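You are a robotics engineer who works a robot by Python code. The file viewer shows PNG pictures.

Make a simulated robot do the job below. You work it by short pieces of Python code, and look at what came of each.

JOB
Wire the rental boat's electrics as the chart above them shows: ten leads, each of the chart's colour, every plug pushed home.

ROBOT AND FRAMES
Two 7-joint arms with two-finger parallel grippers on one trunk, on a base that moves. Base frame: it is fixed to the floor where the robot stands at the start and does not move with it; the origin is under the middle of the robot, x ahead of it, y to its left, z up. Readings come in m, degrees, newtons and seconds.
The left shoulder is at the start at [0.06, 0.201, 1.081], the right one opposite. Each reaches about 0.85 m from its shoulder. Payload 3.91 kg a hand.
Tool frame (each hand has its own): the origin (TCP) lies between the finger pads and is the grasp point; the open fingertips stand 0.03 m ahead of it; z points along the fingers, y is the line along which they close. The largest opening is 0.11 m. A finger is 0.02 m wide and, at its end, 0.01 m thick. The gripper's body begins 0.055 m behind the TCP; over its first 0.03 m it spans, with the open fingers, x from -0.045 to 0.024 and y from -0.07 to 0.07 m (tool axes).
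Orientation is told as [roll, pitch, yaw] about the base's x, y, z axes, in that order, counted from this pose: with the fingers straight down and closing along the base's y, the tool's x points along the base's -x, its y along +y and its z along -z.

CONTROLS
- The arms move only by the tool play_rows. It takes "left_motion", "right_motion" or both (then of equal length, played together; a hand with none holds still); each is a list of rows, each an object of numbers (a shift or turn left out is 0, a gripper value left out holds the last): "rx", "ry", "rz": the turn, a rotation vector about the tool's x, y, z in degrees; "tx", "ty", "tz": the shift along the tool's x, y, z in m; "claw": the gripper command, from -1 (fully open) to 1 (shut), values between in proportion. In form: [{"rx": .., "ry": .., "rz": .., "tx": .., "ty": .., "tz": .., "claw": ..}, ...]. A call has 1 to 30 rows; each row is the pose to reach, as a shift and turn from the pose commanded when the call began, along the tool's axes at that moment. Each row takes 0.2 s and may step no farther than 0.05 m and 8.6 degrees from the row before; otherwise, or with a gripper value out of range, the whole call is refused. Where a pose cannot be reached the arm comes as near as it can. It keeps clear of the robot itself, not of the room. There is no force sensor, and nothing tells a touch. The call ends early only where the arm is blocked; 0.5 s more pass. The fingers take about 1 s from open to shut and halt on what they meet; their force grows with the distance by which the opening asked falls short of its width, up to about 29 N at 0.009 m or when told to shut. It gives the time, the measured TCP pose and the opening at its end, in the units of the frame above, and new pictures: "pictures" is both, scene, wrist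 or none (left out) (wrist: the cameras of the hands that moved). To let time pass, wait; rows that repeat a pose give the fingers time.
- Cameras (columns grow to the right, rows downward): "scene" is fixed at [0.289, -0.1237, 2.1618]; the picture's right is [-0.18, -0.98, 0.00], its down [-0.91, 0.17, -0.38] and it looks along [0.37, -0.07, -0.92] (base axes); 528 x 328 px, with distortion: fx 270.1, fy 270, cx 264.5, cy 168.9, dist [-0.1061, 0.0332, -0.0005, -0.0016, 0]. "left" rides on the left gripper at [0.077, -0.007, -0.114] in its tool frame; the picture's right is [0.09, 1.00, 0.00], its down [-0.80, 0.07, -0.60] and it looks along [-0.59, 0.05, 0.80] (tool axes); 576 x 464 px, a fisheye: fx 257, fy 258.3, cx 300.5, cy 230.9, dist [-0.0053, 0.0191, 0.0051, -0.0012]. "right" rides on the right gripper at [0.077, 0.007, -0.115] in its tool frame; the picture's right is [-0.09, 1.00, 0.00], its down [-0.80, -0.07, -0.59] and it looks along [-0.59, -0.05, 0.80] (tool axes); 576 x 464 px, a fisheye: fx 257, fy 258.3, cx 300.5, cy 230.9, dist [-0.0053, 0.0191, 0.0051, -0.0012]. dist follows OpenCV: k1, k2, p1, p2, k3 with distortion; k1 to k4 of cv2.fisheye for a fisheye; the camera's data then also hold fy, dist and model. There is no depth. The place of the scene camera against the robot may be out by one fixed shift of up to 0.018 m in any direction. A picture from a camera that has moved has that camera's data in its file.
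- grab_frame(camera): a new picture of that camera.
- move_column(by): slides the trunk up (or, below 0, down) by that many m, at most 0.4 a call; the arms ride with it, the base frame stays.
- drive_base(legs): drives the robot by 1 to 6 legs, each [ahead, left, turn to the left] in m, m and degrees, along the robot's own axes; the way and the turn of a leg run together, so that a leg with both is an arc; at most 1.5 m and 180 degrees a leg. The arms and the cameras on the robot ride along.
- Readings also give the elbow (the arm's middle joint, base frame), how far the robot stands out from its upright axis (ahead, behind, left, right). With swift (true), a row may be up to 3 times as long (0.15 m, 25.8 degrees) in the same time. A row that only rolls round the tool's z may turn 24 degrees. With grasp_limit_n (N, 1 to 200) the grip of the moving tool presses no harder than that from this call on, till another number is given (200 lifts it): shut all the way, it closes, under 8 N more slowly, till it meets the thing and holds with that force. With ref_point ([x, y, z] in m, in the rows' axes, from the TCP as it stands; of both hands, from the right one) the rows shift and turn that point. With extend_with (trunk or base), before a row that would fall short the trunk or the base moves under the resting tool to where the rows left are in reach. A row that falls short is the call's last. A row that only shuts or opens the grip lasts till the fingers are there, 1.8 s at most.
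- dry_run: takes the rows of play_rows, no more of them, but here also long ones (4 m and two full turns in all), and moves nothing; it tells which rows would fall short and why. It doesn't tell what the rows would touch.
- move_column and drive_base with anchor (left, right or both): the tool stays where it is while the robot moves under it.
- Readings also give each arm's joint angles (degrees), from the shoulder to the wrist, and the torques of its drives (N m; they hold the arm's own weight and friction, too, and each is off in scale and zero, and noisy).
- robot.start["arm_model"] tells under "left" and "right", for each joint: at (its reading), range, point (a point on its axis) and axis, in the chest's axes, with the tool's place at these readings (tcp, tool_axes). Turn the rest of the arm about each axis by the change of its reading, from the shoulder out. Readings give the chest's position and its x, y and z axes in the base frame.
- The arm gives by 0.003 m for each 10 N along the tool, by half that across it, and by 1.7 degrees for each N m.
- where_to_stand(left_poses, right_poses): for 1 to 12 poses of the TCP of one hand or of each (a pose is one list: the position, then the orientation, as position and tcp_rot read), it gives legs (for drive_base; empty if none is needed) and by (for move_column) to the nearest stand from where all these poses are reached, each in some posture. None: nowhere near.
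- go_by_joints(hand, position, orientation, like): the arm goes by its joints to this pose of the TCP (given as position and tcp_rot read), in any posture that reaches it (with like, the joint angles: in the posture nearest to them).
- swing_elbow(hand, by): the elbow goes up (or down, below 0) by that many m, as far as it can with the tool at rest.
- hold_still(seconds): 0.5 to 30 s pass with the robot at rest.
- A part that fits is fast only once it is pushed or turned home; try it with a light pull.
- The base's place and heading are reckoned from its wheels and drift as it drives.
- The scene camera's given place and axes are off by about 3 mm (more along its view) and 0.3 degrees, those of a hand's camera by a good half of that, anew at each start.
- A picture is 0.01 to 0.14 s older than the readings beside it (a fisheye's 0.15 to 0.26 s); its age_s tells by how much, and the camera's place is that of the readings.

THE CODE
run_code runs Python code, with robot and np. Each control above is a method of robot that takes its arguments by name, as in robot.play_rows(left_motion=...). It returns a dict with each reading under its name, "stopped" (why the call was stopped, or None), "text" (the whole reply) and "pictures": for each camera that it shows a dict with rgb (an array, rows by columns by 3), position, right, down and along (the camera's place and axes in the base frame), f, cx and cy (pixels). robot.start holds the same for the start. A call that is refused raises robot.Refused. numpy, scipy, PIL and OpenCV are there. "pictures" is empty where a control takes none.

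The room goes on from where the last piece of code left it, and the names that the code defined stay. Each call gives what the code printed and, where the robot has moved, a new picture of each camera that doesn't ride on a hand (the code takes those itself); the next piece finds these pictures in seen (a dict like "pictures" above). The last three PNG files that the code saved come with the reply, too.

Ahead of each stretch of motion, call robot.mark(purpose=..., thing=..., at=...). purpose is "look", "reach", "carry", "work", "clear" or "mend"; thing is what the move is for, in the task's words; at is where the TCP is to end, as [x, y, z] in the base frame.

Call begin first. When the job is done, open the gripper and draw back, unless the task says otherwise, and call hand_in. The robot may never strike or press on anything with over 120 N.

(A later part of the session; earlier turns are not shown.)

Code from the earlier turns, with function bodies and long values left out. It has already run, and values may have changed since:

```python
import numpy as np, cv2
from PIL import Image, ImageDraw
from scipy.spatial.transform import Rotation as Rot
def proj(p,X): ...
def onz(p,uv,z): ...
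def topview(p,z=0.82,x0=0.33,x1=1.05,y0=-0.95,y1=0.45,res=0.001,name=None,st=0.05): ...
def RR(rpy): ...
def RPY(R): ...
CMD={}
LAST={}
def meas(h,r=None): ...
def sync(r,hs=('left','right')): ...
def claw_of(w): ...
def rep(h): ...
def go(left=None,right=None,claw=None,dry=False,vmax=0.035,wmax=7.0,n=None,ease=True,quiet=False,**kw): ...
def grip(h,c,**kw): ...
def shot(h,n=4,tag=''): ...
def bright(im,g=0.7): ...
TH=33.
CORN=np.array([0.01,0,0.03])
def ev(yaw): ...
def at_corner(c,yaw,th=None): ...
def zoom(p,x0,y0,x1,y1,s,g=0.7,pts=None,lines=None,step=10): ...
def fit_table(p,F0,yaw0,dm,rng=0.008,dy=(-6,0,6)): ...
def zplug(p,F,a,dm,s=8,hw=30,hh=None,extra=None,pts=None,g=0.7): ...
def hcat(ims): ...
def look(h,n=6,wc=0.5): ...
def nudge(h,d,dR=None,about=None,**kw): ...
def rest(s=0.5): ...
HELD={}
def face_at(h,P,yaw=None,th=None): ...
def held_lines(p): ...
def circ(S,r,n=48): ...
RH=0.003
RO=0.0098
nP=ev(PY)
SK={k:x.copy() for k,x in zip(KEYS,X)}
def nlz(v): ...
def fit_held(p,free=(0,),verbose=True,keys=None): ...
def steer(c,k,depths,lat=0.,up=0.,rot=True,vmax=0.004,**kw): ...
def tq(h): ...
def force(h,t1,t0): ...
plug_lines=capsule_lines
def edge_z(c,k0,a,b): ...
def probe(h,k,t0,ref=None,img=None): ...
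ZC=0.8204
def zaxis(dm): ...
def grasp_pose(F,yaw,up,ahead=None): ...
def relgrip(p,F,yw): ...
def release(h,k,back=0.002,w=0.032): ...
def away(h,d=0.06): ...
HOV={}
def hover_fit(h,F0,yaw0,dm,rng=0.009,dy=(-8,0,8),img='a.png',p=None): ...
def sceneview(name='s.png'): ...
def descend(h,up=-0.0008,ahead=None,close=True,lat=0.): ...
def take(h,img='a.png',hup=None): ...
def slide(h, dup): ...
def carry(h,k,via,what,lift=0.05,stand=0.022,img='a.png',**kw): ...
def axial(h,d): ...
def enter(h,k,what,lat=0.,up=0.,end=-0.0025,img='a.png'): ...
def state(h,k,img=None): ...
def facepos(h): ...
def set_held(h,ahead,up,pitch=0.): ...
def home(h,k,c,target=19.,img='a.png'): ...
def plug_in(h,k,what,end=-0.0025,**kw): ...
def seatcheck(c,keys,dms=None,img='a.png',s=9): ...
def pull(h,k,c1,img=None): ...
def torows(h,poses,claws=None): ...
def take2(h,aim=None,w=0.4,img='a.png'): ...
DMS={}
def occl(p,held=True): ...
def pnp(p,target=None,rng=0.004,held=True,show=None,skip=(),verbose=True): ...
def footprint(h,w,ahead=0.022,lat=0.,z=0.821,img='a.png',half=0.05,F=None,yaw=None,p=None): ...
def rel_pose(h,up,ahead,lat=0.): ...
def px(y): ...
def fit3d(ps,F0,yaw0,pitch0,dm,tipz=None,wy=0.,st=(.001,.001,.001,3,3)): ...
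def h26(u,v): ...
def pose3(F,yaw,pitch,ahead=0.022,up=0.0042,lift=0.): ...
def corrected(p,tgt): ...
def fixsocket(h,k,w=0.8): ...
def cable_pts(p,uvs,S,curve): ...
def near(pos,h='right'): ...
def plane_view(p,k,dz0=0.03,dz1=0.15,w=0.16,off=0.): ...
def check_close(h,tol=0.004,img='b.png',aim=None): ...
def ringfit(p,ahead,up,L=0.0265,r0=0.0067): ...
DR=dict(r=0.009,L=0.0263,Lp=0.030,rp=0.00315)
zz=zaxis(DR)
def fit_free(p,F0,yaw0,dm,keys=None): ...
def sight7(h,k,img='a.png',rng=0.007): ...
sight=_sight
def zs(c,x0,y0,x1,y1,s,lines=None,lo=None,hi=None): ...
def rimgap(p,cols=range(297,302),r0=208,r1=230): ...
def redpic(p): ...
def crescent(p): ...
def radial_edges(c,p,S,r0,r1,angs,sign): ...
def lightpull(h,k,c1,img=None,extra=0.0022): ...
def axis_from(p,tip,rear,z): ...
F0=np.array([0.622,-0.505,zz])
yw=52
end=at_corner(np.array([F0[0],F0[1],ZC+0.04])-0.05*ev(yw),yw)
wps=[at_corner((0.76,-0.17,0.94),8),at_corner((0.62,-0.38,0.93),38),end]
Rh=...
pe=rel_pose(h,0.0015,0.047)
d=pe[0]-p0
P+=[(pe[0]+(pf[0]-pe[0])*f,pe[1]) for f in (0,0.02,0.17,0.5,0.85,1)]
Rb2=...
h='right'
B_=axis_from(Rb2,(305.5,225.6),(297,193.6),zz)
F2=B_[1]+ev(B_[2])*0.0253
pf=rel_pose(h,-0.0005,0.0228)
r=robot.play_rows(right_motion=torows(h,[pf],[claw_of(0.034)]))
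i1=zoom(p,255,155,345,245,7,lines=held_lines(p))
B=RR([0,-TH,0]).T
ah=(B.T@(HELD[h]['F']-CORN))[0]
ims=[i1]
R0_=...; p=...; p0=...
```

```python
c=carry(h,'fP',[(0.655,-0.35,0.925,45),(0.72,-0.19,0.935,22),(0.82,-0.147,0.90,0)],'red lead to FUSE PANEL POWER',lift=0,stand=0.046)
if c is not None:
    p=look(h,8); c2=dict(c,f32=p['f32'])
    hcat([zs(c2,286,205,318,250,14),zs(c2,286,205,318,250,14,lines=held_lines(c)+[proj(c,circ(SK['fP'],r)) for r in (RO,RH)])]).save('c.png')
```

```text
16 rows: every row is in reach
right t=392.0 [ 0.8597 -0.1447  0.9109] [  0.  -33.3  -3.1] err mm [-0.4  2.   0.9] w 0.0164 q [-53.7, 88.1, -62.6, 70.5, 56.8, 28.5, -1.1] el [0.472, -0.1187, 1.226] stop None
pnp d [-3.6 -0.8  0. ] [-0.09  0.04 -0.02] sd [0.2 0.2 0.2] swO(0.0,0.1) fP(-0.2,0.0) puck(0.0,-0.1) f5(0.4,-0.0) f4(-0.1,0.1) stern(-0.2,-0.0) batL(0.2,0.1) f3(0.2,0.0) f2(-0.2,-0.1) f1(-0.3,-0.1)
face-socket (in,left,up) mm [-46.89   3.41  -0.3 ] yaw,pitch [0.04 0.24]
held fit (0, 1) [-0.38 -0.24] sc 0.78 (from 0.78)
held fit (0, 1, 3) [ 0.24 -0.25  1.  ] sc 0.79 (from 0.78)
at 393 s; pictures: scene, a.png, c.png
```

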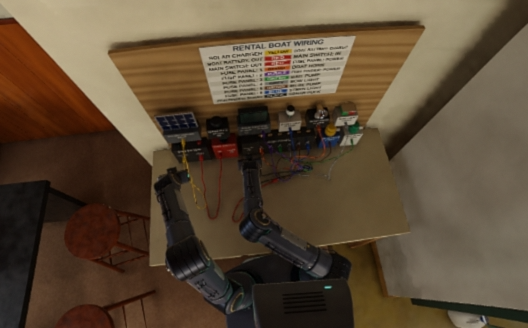

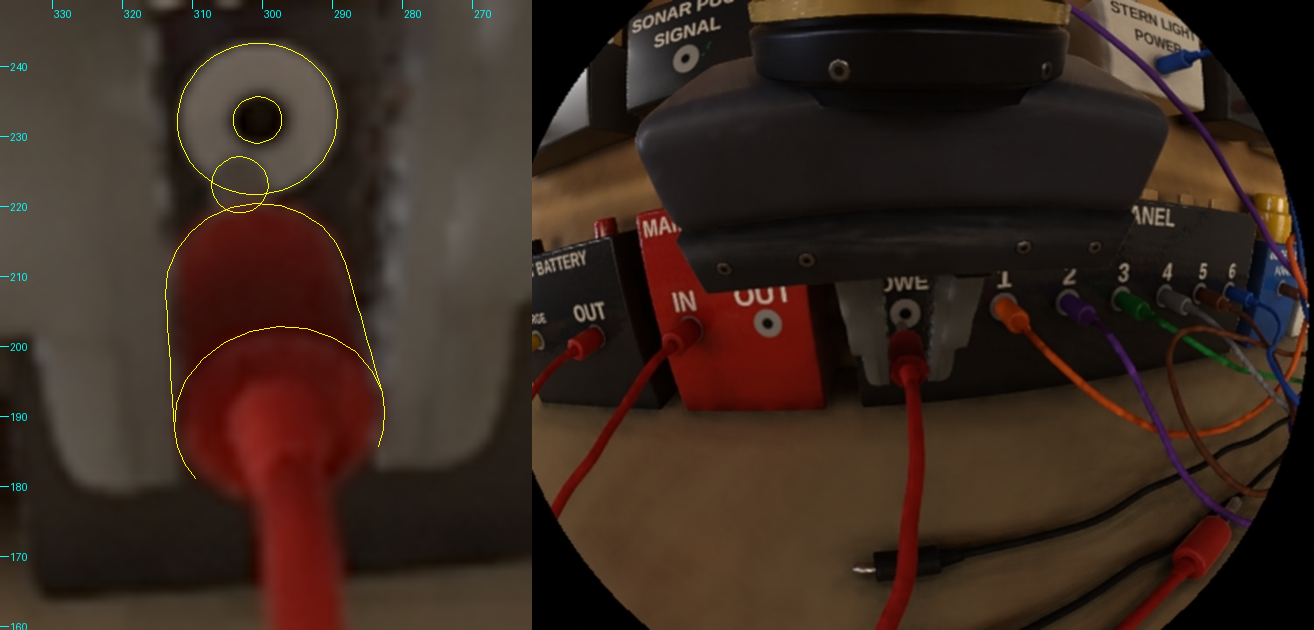

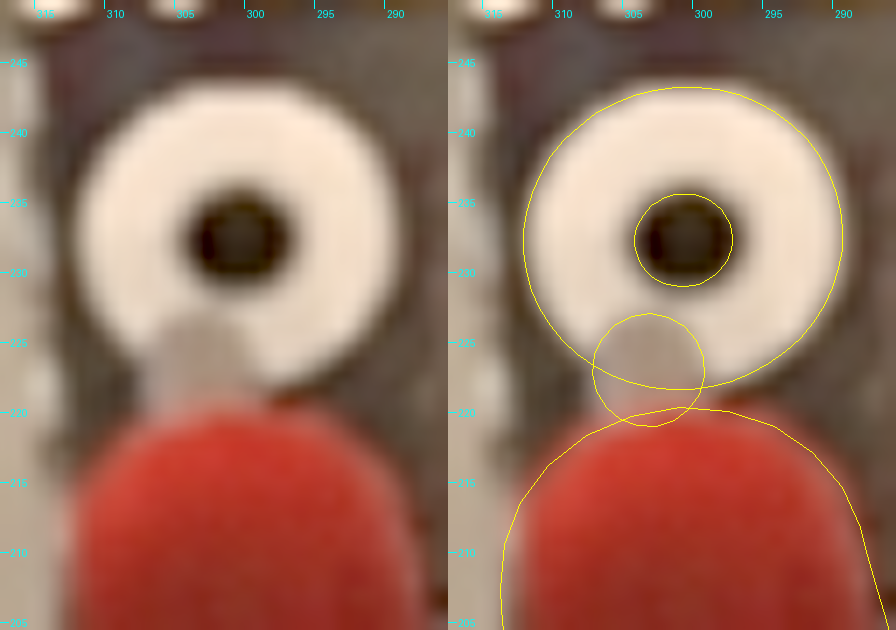

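```python
h='right'; k='fP'
robot.mark(purpose='work',thing='red lead to FUSE PANEL POWER',at=face_at(h,SK[k])[0].tolist())
steer(c,k,[-0.041,-0.036]); rest(); c=sight(h,k)
c=enter(h,k,'red lead to FUSE PANEL POWER',end=-0.024)
if c['force'][0]<7 and c['o'][0]>-0.0265:
    steer(c,k,list(np.linspace(c['o'][0],0.001,9)[1:]),rot=False); rest(); c=state(h,k); p=look(h,8)
    print('defl',((CMD[h][0]-meas(h)[0])*1e3).round(1))
    zs(dict(c,f32=p['f32']),275,165,325,240,10,lines=held_lines(c)+[proj(c,circ(SK[k],RO))]).save('a.png')
```

```text
right t=393.4 [ 0.8688 -0.1478  0.9111] [ -0.2 -33.   -3. ] err mm [-2.1  2.8  0.6] w 0.0164 q [-52.0, 88.5, -63.1, 68.2, 56.0, 29.6, -0.6] el [0.4784, -0.1253, 1.2225] stop None
pnp d [-3.4 -1.   0.5] [-0.1   0.12 -0.09] sd [0.2 0.2 0.2] swO(0.0,0.1) fP(0.1,0.3) puck(0.1,-0.1) f5(0.2,0.1) f6(0.4,-0.0) f4(-0.2,0.0) stern(-0.0,-0.4) f3(-0.2,0.0) bilge(-0.0,-0.1) f2(-0.2,-0.1) f1(-0.3,-0.1)
face-socket (in,left,up) mm [-36.78  -0.73   0.23] yaw,pitch [ 0.02 -0.03]
held fit (0, 1) [-0.35 -0.34] sc 0.79 (from 0.76)
held fit (0, 1, 3) [ 0.11 -0.35  0.63] sc 0.79 (from 0.76)
right t=395.3 [ 0.8828 -0.1484  0.9111] [ -0.2 -33.   -3. ] err mm [-0.9  2.2  0.9] w 0.0164 q [-50.0, 89.4, -64.1, 64.2, 55.0, 31.5, 1.0] el [0.4899, -0.131, 1.2122] stop None
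face-socket [-23.24  -0.38   0.21] ang [ 0.18 -0.16] force [ 0.8 -2.   1.7] n 9 slip [ 0.19 -0.57]
right t=397.8 [ 0.9017 -0.1491  0.9094] [ -0.  -32.4  -2.9] err mm [-6.2  2.5 -0.6] w 0.0164 q [-46.3, 90.9, -65.7, 57.2, 53.3, 35.1, 3.9] el [0.5013, -0.1415, 1.205] stop None
face-socket [-3.95 -0.19  0.39] ang [ 0.16 -0.69] force [11.8 -1.5 -0.8] n 6 slip [ 0.04 -0.46]
defl [ 6.1 -2.5  0.6]
at 398 s; pictures: scene, a.png
```

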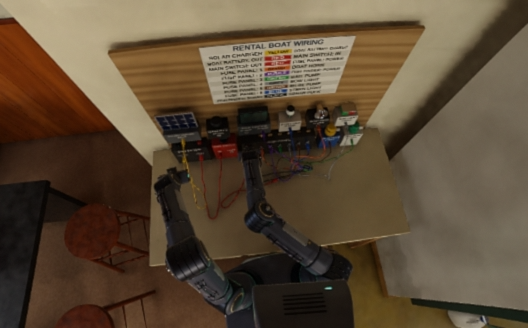

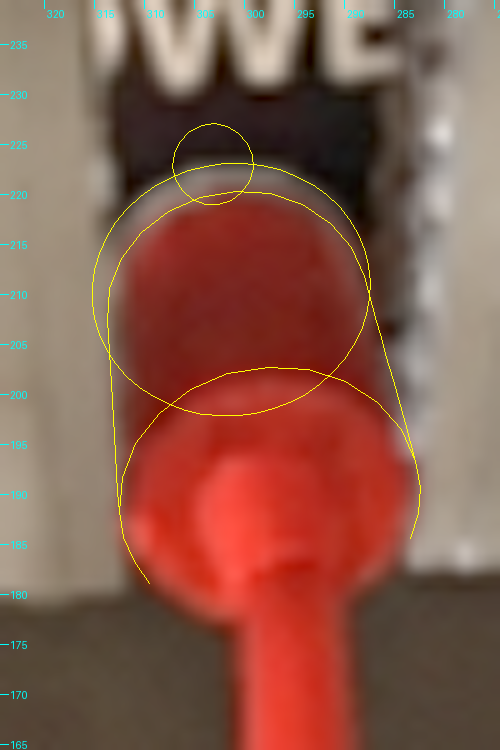

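```python
p0_=p
nudge(h,0.0045*nP,ease=False,n=2,quiet=True); rest(); c1=state(h,k); p1=look(h,8); print('defl',((CMD[h][0]-meas(h)[0])*1e3).round(1)); print(crescent(p0_)); print(crescent(p1))
hcat([zs(dict(c,f32=q['f32']),275,165,325,240,10,lines=[proj(cc,circ(SK[k],RO))]) for q,cc in ((p0_,c),(p1,c1))]).save('a.png')
```

```text
face-socket [-2.31 -0.16  0.49] ang [ 0.19 -0.9 ] force [17.4 -1.  -1.2] n 6 slip [ 0.04 -0.48]
defl [ 8.5 -2.9 -1.6]
[-3. -3. -3. -3. -3. -3. -3. -3. -4. -4. -4. -4. -4. -4. -2.  5. 13. 17.  8.  2.  1.  1.  1.  1.  1.  1. 10.]
[-3. -3. -3. -3. -4. -3. -4. -3. -4. -4. -3. -3. -3. -3. -1.  5. 10.  6.  2.  1.  1.  1.  1.  1.  2. 12. 25.]
at 400 s; pictures: scene, a.png
```

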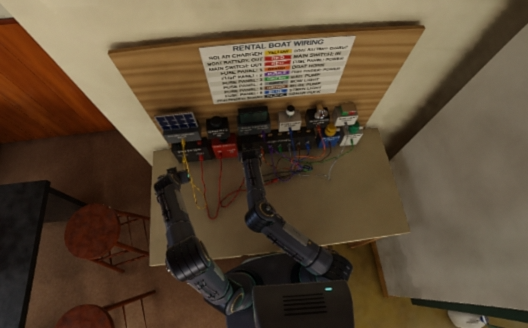

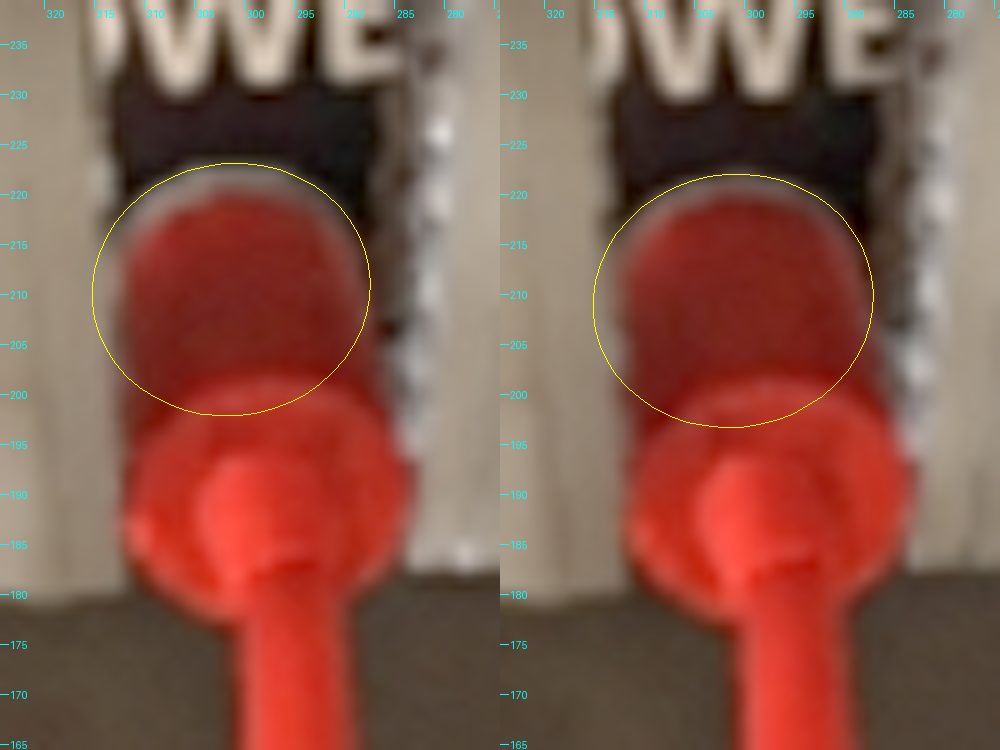

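```python
c3=lightpull(h,k,c1,extra=0.002); p=look(h,10); print(crescent(p))
ps=sceneview(); bright(Image.fromarray(p['rgb'][::-1,::-1])).resize((1440,1160),Image.LANCZOS).save('b.png')
pl=look('left',8); bright(Image.fromarray(pl['rgb'][::-1,::-1])).resize((1152,928),Image.LANCZOS).save('c.png'); Rq=p
```

```text
face-socket [-2.45 -0.19  0.71] ang [0.24 0.28] force [-6.7 -3.1  1.4] n 7 slip [0.08 0.  ]
moved under the pull -0.14 mm
[-3. -3. -3. -3. -3. -4. -3. -3. -4. -4. -3. -3. -3. -3.  0.  8. 12.  4.  1.  1.  2.  2.  1.  1.  2. 15. 32.]
at 401 s; pictures: scene, s.png, b.png, c.png
```

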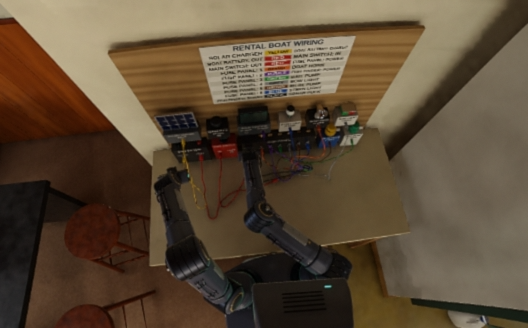

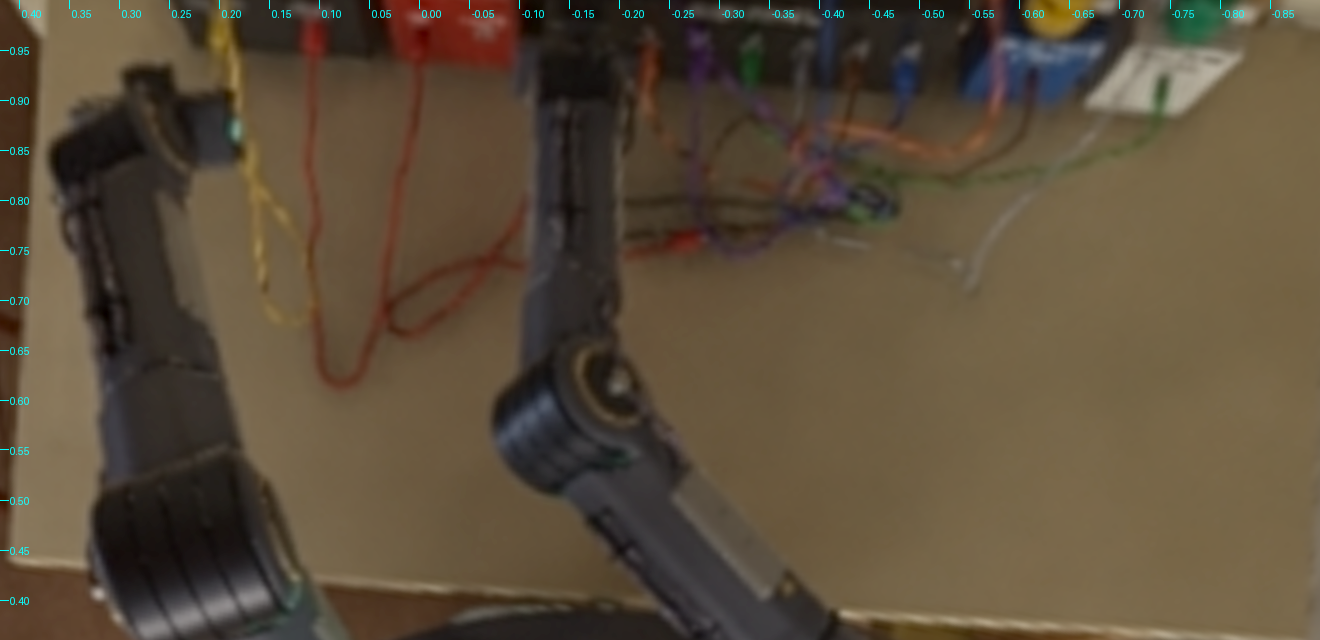

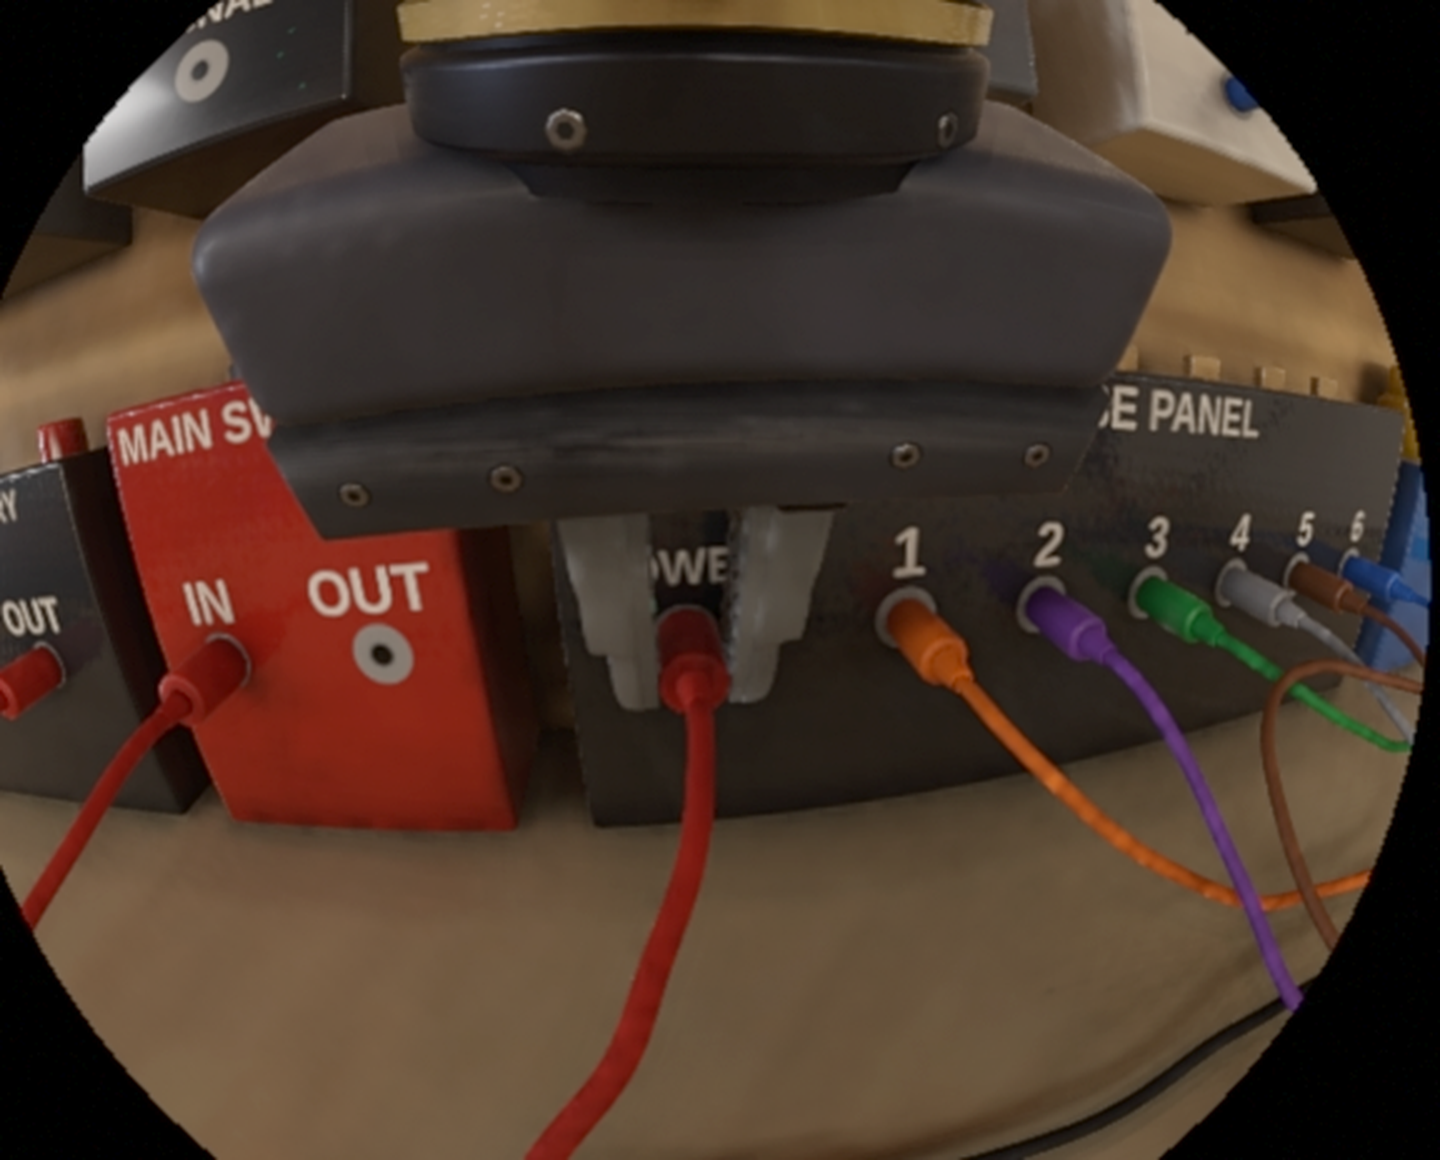

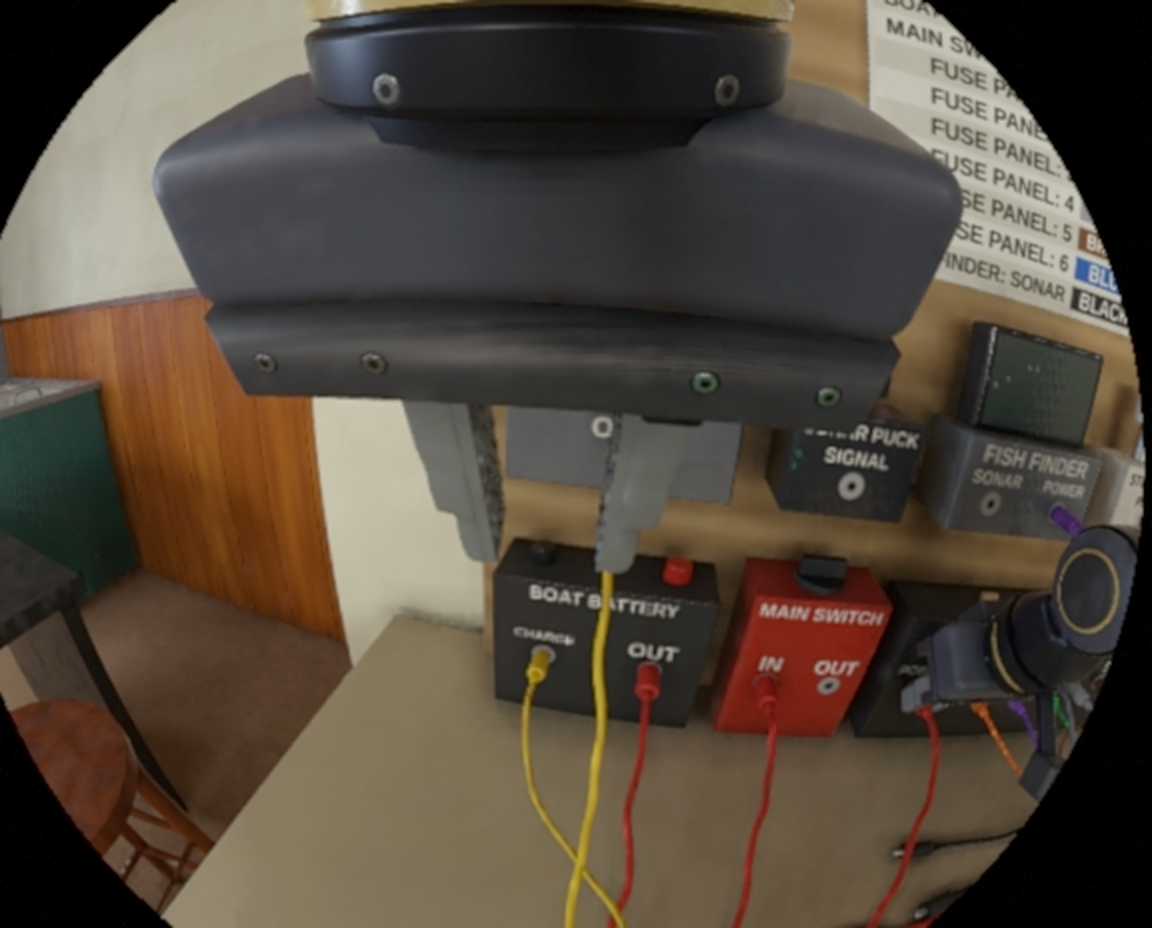

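```python
h='right'
end=at_corner((0.67,-0.48,0.99),18)
wps=[away(h,0.07),at_corner((0.73,-0.22,1.0),0),end]
d=go(right=wps,dry=True)
robot.mark(purpose='clear',thing='red lead at FUSE PANEL POWER',at=end[0].tolist())
release(h,'fP',back=0.003,w=0.034); DMS['fP']=DR
go(right=wps); rest()
ps=shot('scene',8); bright(topview(ps,z=0.825,x0=0.6,x1=0.98,y0=-0.56,y1=0.14,res=0.0005),0.75).save('s.png')
Rw=look(h,10); bright(Image.fromarray(Rw['rgb'][:300][::-1,::-1])).resize((1728,900),Image.LANCZOS).save('b.png')
```

```text
17 rows: every row is in reach
open 0.0342
right t=406.5 [ 0.663  -0.4837  1.0217] [ -0.3 -33.3  18.3] err mm [ 0.6 -1.2  1.1] w 0.0342 q [-10.5, 16.3, -37.1, 120.1, 47.4, 19.8, -87.8] el [0.3622, -0.4689, 1.4325] stop None
at 407 s; pictures: scene, s.png, b.png
```

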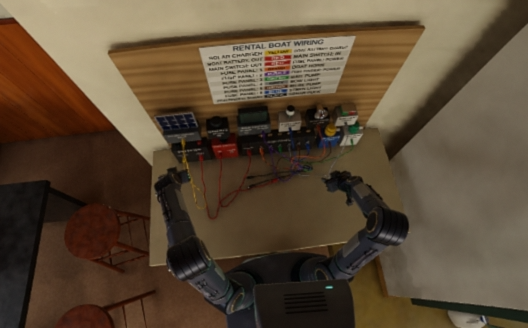

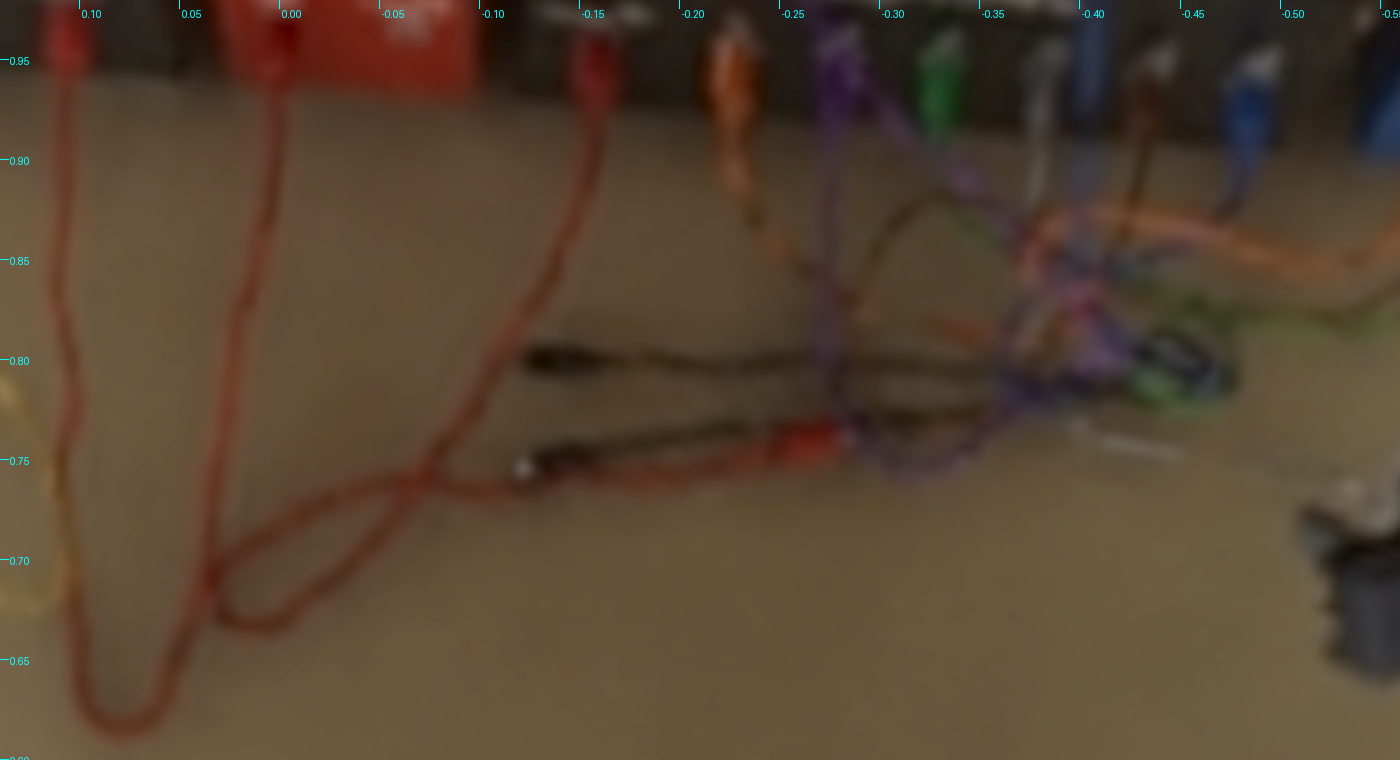

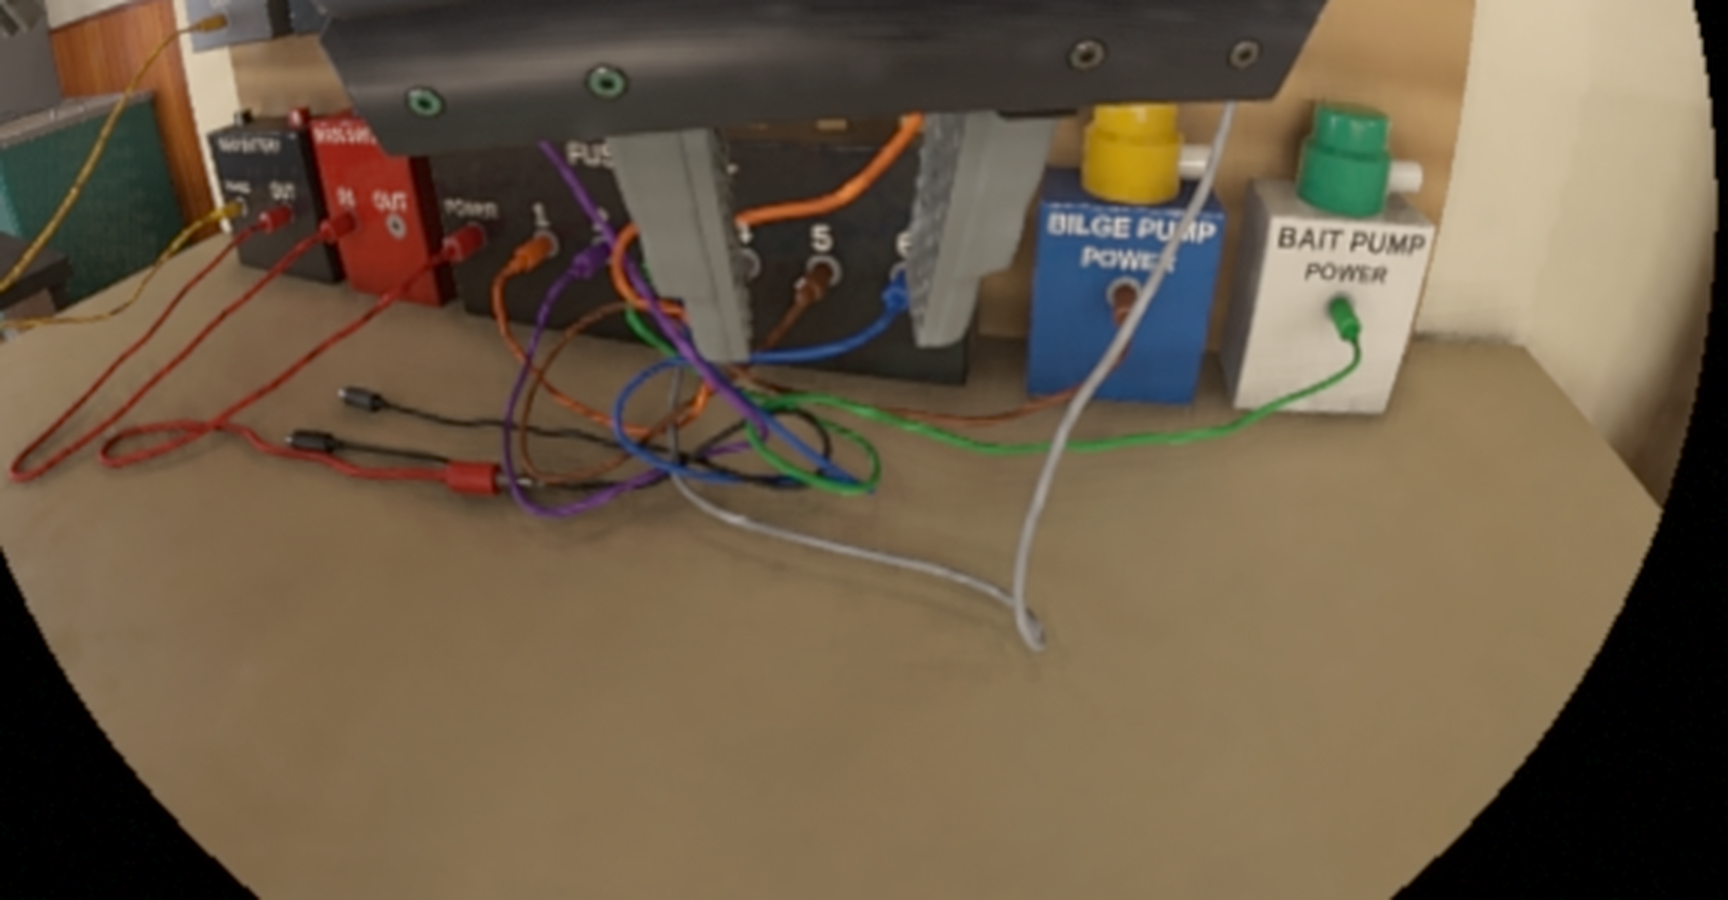

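```python
def R_(x,y,s=3,H=300): return np.array([576-x/s-0.5,H-y/s-0.5])
a=onz(Rw,R_(497,480),zz); b=onz(Rw,R_(449,477),zz); print(a,b)
h='left'; sync(LAST['r'],['left'])
F0=np.array([0.767,-0.277,zz]); yw=-78
end=at_corner(np.array([F0[0],F0[1],ZC+0.045])-0.047*ev(yw),yw)
wps=[at_corner((0.70,0.02,1.0),-35),end]
d=go(left=wps,dry=True)
if 'every row is in reach' in d['text']:
    robot.mark(purpose='reach',thing='red lead, plug for MAIN SWITCH OUT',at=end[0].tolist())
    go(left=wps,claw={h:claw_of(0.03)}); rest()
    Lh=look(h,10)
    hcat([zoom(Lh,240,110,360,215,7),bright(Image.fromarray(Lh['rgb'][::-1,::-1])).resize((913,735),Image.LANCZOS)]).save('b.png')
```

```text
[ 0.77   -0.2731  0.827 ] [ 0.7627 -0.2454  0.827 ]
16 rows: every row is in reach
left t=410.6 [ 0.7606 -0.2224  0.8989] [ -0.  -33.1 -77.6] err mm [5.  0.8 2.9] w 0.0297 q [-15.8, 62.6, -2.6, 82.8, 28.1, 27.6, -88.4] el [0.5624, 0.0061, 1.2972] stop None
at 411 s; pictures: scene, b.png
```

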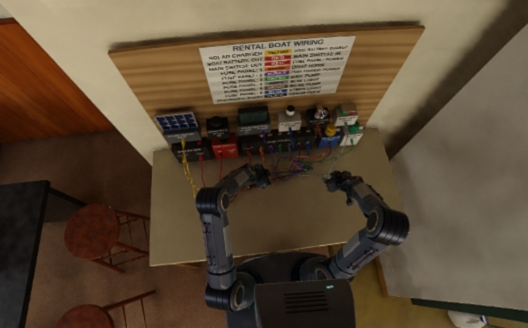

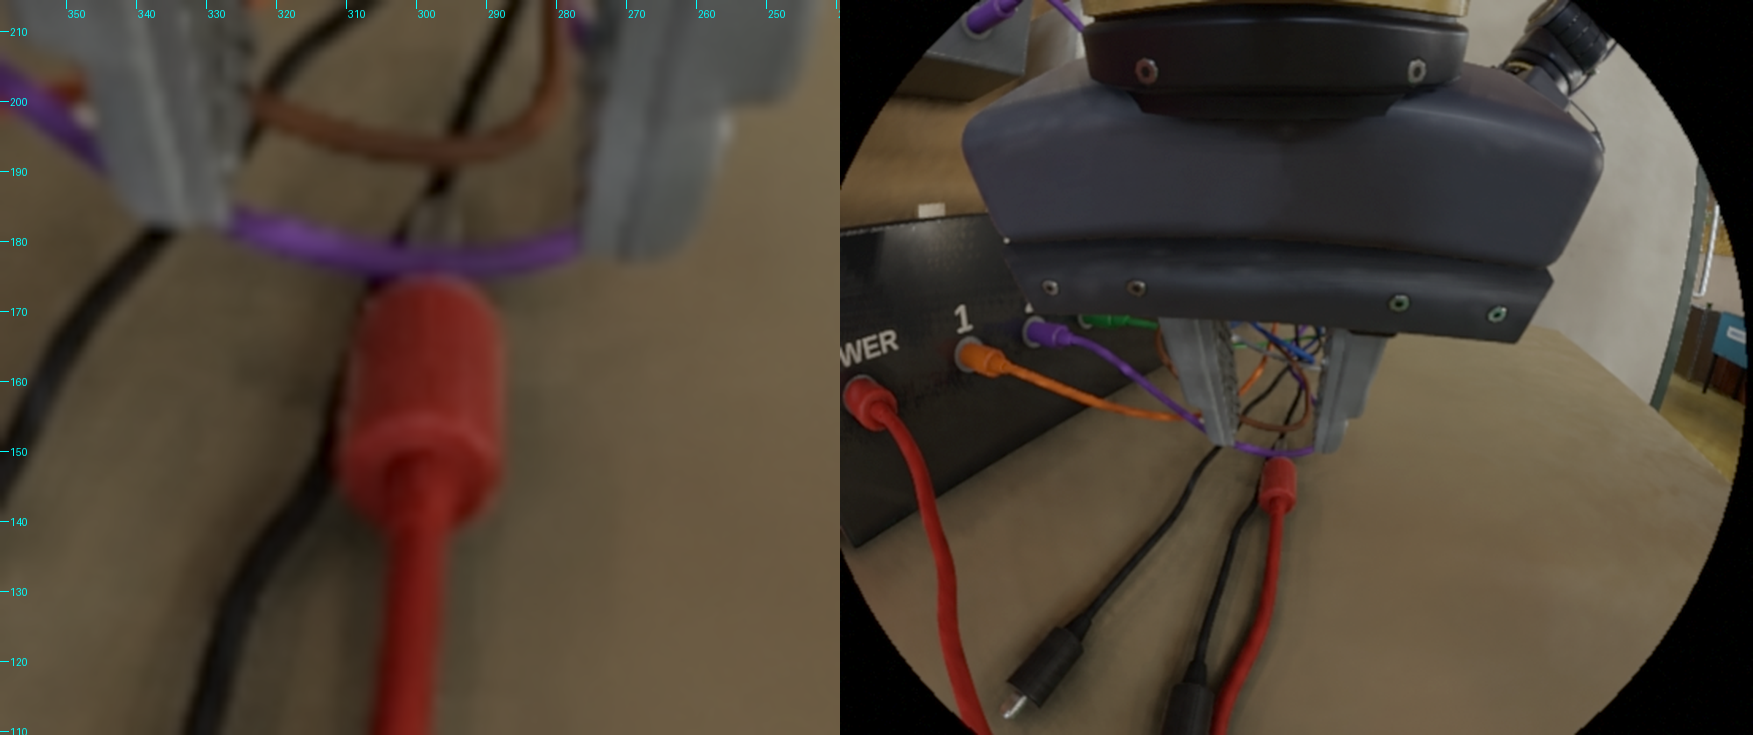

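```python
h='left'
po,Ro=at_corner((0.76,0.16,1.10),5); ps_,Rs_=pl['meas']; pb,Rb_=CMD[h]
CMD[h]=(pb+Rb_@Rs_.T@(po-ps_),Rb_@Rs_.T@Ro); print('err now',(meas(h)[0]-CMD[h][0])*1e3,RPY(CMD[h][1]))
Lh=look(h,10)
B_=axis_from(Lh,(297,183.5),(299.7,147),zz); print(B_); F2=B_[1]+ev(B_[2])*0.0253
HOV[h]=dict(p=Lh,F=F2,yaw=B_[2],dm=DR,tq=tq(h)); print(relgrip(Lh,F2,B_[2]))
hcat([footprint(h,0.010,ahead=0.049,img=None,z=0.820),zplug(Lh,F2,ev(B_[2]),DR,s=6,hw=40,hh=45)]).save('b.png')
l=ev(B_[2]+90); a=ev(B_[2])
for uv in ((312.5,150),(317,143),(323,135),(327,125),(330,113)): X=onz(Lh,np.array(uv,float),0.820); print('black',(((X-F2)@a)*1e3).round(1),(((X-F2)@l)*1e3).round(1))
for uv in ((300.3,135),(301,125),(301.7,113)): X=onz(Lh,np.array(uv,float),0.826); print('red',(((X-F2)@a)*1e3).round(1),(((X-F2)@l)*1e3).round(1))
```

```text
err now [ 7.1971  1.807  -0.1245] [ -0.2    -32.9991 -77.7   ]
(array([ 0.7747, -0.301 ,  0.827 ]), array([ 0.7618, -0.2487,  0.827 ]), np.float64(-76.09323255114667), np.float64(0.05396618649293317))
[43.6 -2.  46.9  1.4]
black -14.0 10.5
black -23.2 13.1
black -33.2 16.6
black -44.4 18.1
black -56.5 18.6
red -37.9 -0.2
red -48.4 -0.2
red -59.9 -0.4
at 411 s; pictures: b.png
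```

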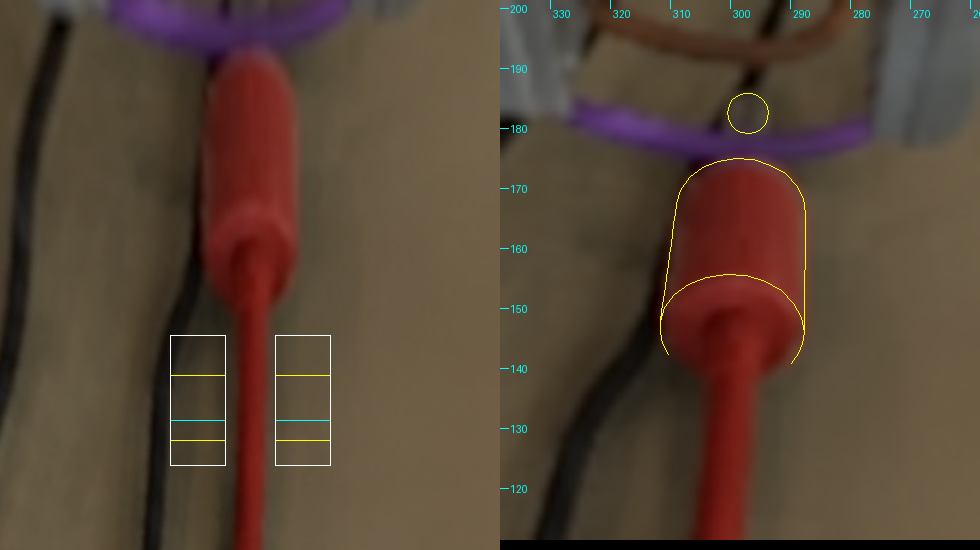

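```python
h='left'
CMD[h]=(Lh['tool'][0].copy(),CMD[h][1]); Lh['cmd']=CMD[h]
pe=rel_pose(h,0.0004,0.050,lat=-0.0028); pf=rel_pose(h,0.0,0.0238)
robot.mark(purpose='reach',thing='red lead, plug for MAIN SWITCH OUT',at=pf[0].tolist())
p0,R0_=CMD[h]; d=pe[0]-p0; P=[]; print(d)
for fh,fv in ((.5,.2),(.9,.52),(1,.8),(1,.95),(1,1)):
    P.append((p0+np.array([d[0]*fh,d[1]*fh,d[2]*fv]),R0_@Rot.from_rotvec(Rot.from_matrix(R0_.T@pe[1]).as_rotvec()*fh).as_matrix()))
r=robot.play_rows(left_motion=torows(h,P,[claw_of(0.014)]*5)); LAST['r']=r; CMD[h]=P[-1]; rep(h); rest(); print(force(h,tq(h),HOV[h]['tq']))
La=look(h); print(relgrip(La,HOV[h]['F'],HOV[h]['yaw']))
zoom(La,240,130,360,250,7,lines=plug_lines(La,HOV[h]['F'],ev(HOV[h]['yaw']),DR)).save('a.png')
```

```text
[-0.007   0.0048 -0.0465]
left t=412.5 [ 0.7539 -0.2177  0.8503] [  0.  -32.9 -76.2] err mm [ 2.7 -0.1 -1.1] w 0.0136 q [-12.5, 67.6, -0.8, 83.2, 30.3, 22.0, -93.0] el [0.5767, 0.0085, 1.2695] stop None
[-0.6 -0.2 -0.1]
[49.8  0.9 -0.7  0.2]
at 413 s; pictures: scene, a.png
```

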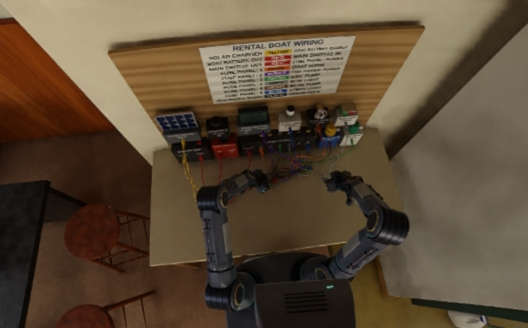

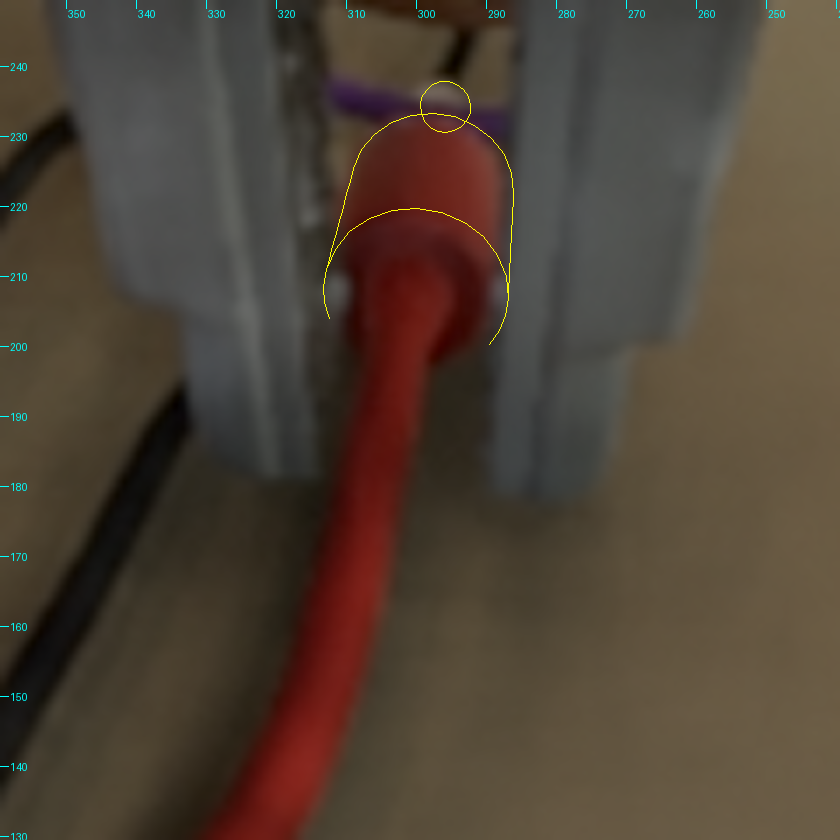

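```python
HOV[h]['p']=La
pf=rel_pose(h,-0.0003,0.0238); p0,R0_=CMD[h]; d=pf[0]-p0
P=[(p0+d*f,R0_) for f in (0,0.15,0.5,0.85,1)]
r=robot.play_rows(left_motion=torows(h,P,[claw_of(0.044)]*5)); LAST['r']=r; CMD[h]=P[-1]; rep(h); rest(); print(force(h,tq(h),HOV[h]['tq']))
Lb=look(h); print(relgrip(Lb,HOV[h]['F'],HOV[h]['yaw']))
zoom(Lb,220,130,380,250,7,lines=plug_lines(Lb,HOV[h]['F'],ev(HOV[h]['yaw']),DR)).save('a.png')
```

```text
left t=414.9 [ 0.7602 -0.2447  0.8529] [  0.  -32.8 -76.3] err mm [ 2.  -2.1  1.1] w 0.0437 q [-16.2, 69.8, -2.1, 79.4, 30.2, 23.2, -89.2] el [0.5747, -0.0122, 1.2607] stop None
[-0.3  0.5  1.6]
[22.7  0.8  1.2  0.2]
at 415 s; pictures: scene, a.png
```

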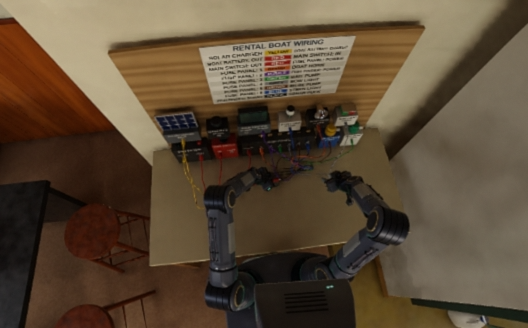

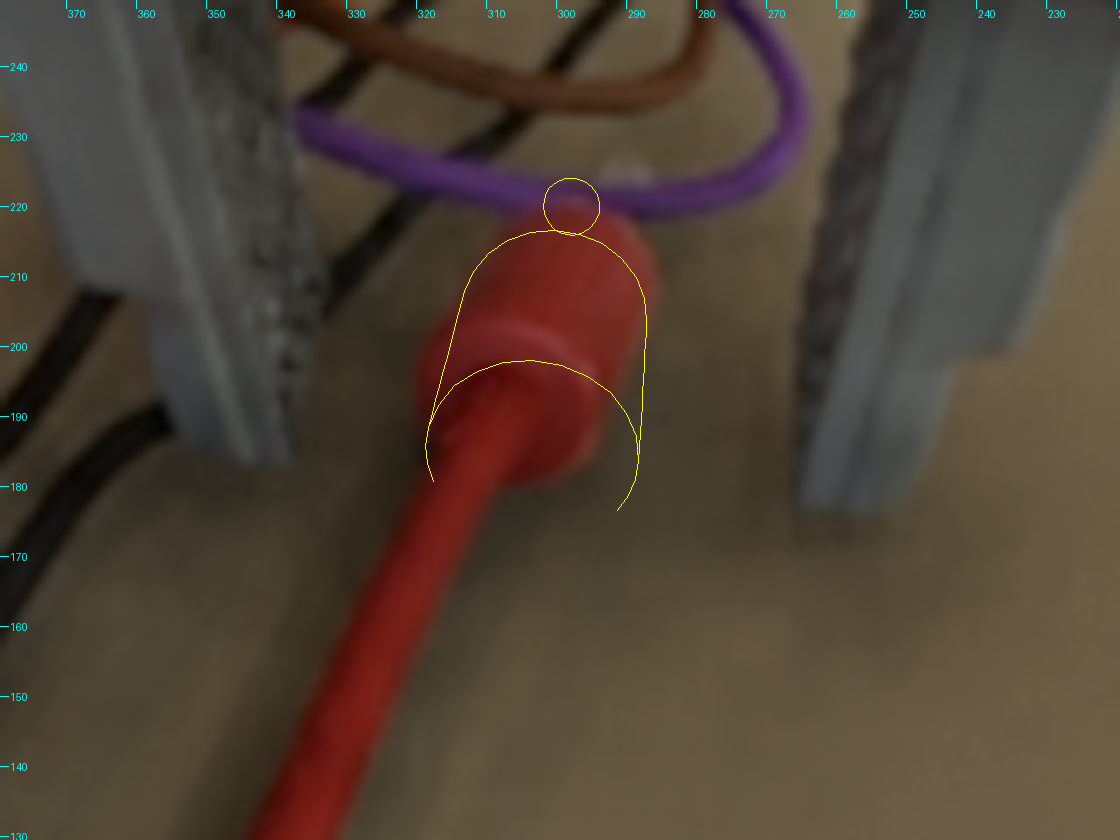

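```python
B_=axis_from(Lb,(290.3,222.7),(307.3,191.5),zz); print(B_); F2=B_[1]+ev(B_[2])*0.0253
F3,yw3,sc=fit_table(redpic(Lb),F2,B_[2],DR,0.003,(-3,0,3)); print(F2,F3,yw3,sc)
HOV[h].update(p=Lb,F=(F2+F3)/2,yaw=B_[2]); print(relgrip(Lb,HOV[h]['F'],B_[2]))
pf=rel_pose(h,-0.0008,0.0235); print((pf[0]-CMD[h][0])*1e3); p0,R0_=CMD[h]
mid=((p0+pf[0])/2,R0_@Rot.from_rotvec(Rot.from_matrix(R0_.T@pf[1]).as_rotvec()*0.5).as_matrix())
r=robot.play_rows(left_motion=torows(h,[mid,pf],[claw_of(0.044),claw_of(0.034)])); LAST['r']=r; CMD[h]=pf
grip(h,1.0); rest(); print(force(h,tq(h),HOV[h]['tq']))
p=take2(h,0.0235); fit_held(redpic(p),(0,1)); zoom(p,240,150,360,250,8,lines=held_lines(p)).save('a.png')
Rw=look('right',8); bright(Image.fromarray(Rw['rgb'][:300][::-1,::-1])).resize((1728,900),Image.LANCZOS).save('b.png')
```

```text
(array([ 0.7705, -0.3071,  0.827 ]), array([ 0.7664, -0.2547,  0.827 ]), np.float64(-85.57698352109956), np.float64(0.05255623522309729))
[ 0.7684 -0.2799  0.827 ] [ 0.7689 -0.2809  0.827 ] -84.8304857627082 1.745197713056454
[29.9  2.5  1.2 -9.3]
[ 6.405  -5.3511 -2.0284]
left t=417.2 [ 0.766  -0.2484  0.8512] [  0.  -32.7 -85.7] err mm [ 1.4 -0.4  1.4] w 0.0163 q [-15.2, 72.4, -1.8, 72.7, 25.9, 32.0, -93.2] el [0.5817, -0.0135, 1.2505] stop None
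[ 0.2 -1.  -2.8]
held: face from corner [27.   0.   6.5] corner z 0.8203 sc 0.85
held [26.4  0.   6.8]
held fit (0, 1) [ 0.08 -0.48] sc 0.92 (from 0.89)
at 418 s; pictures: scene, a.png, b.png
```

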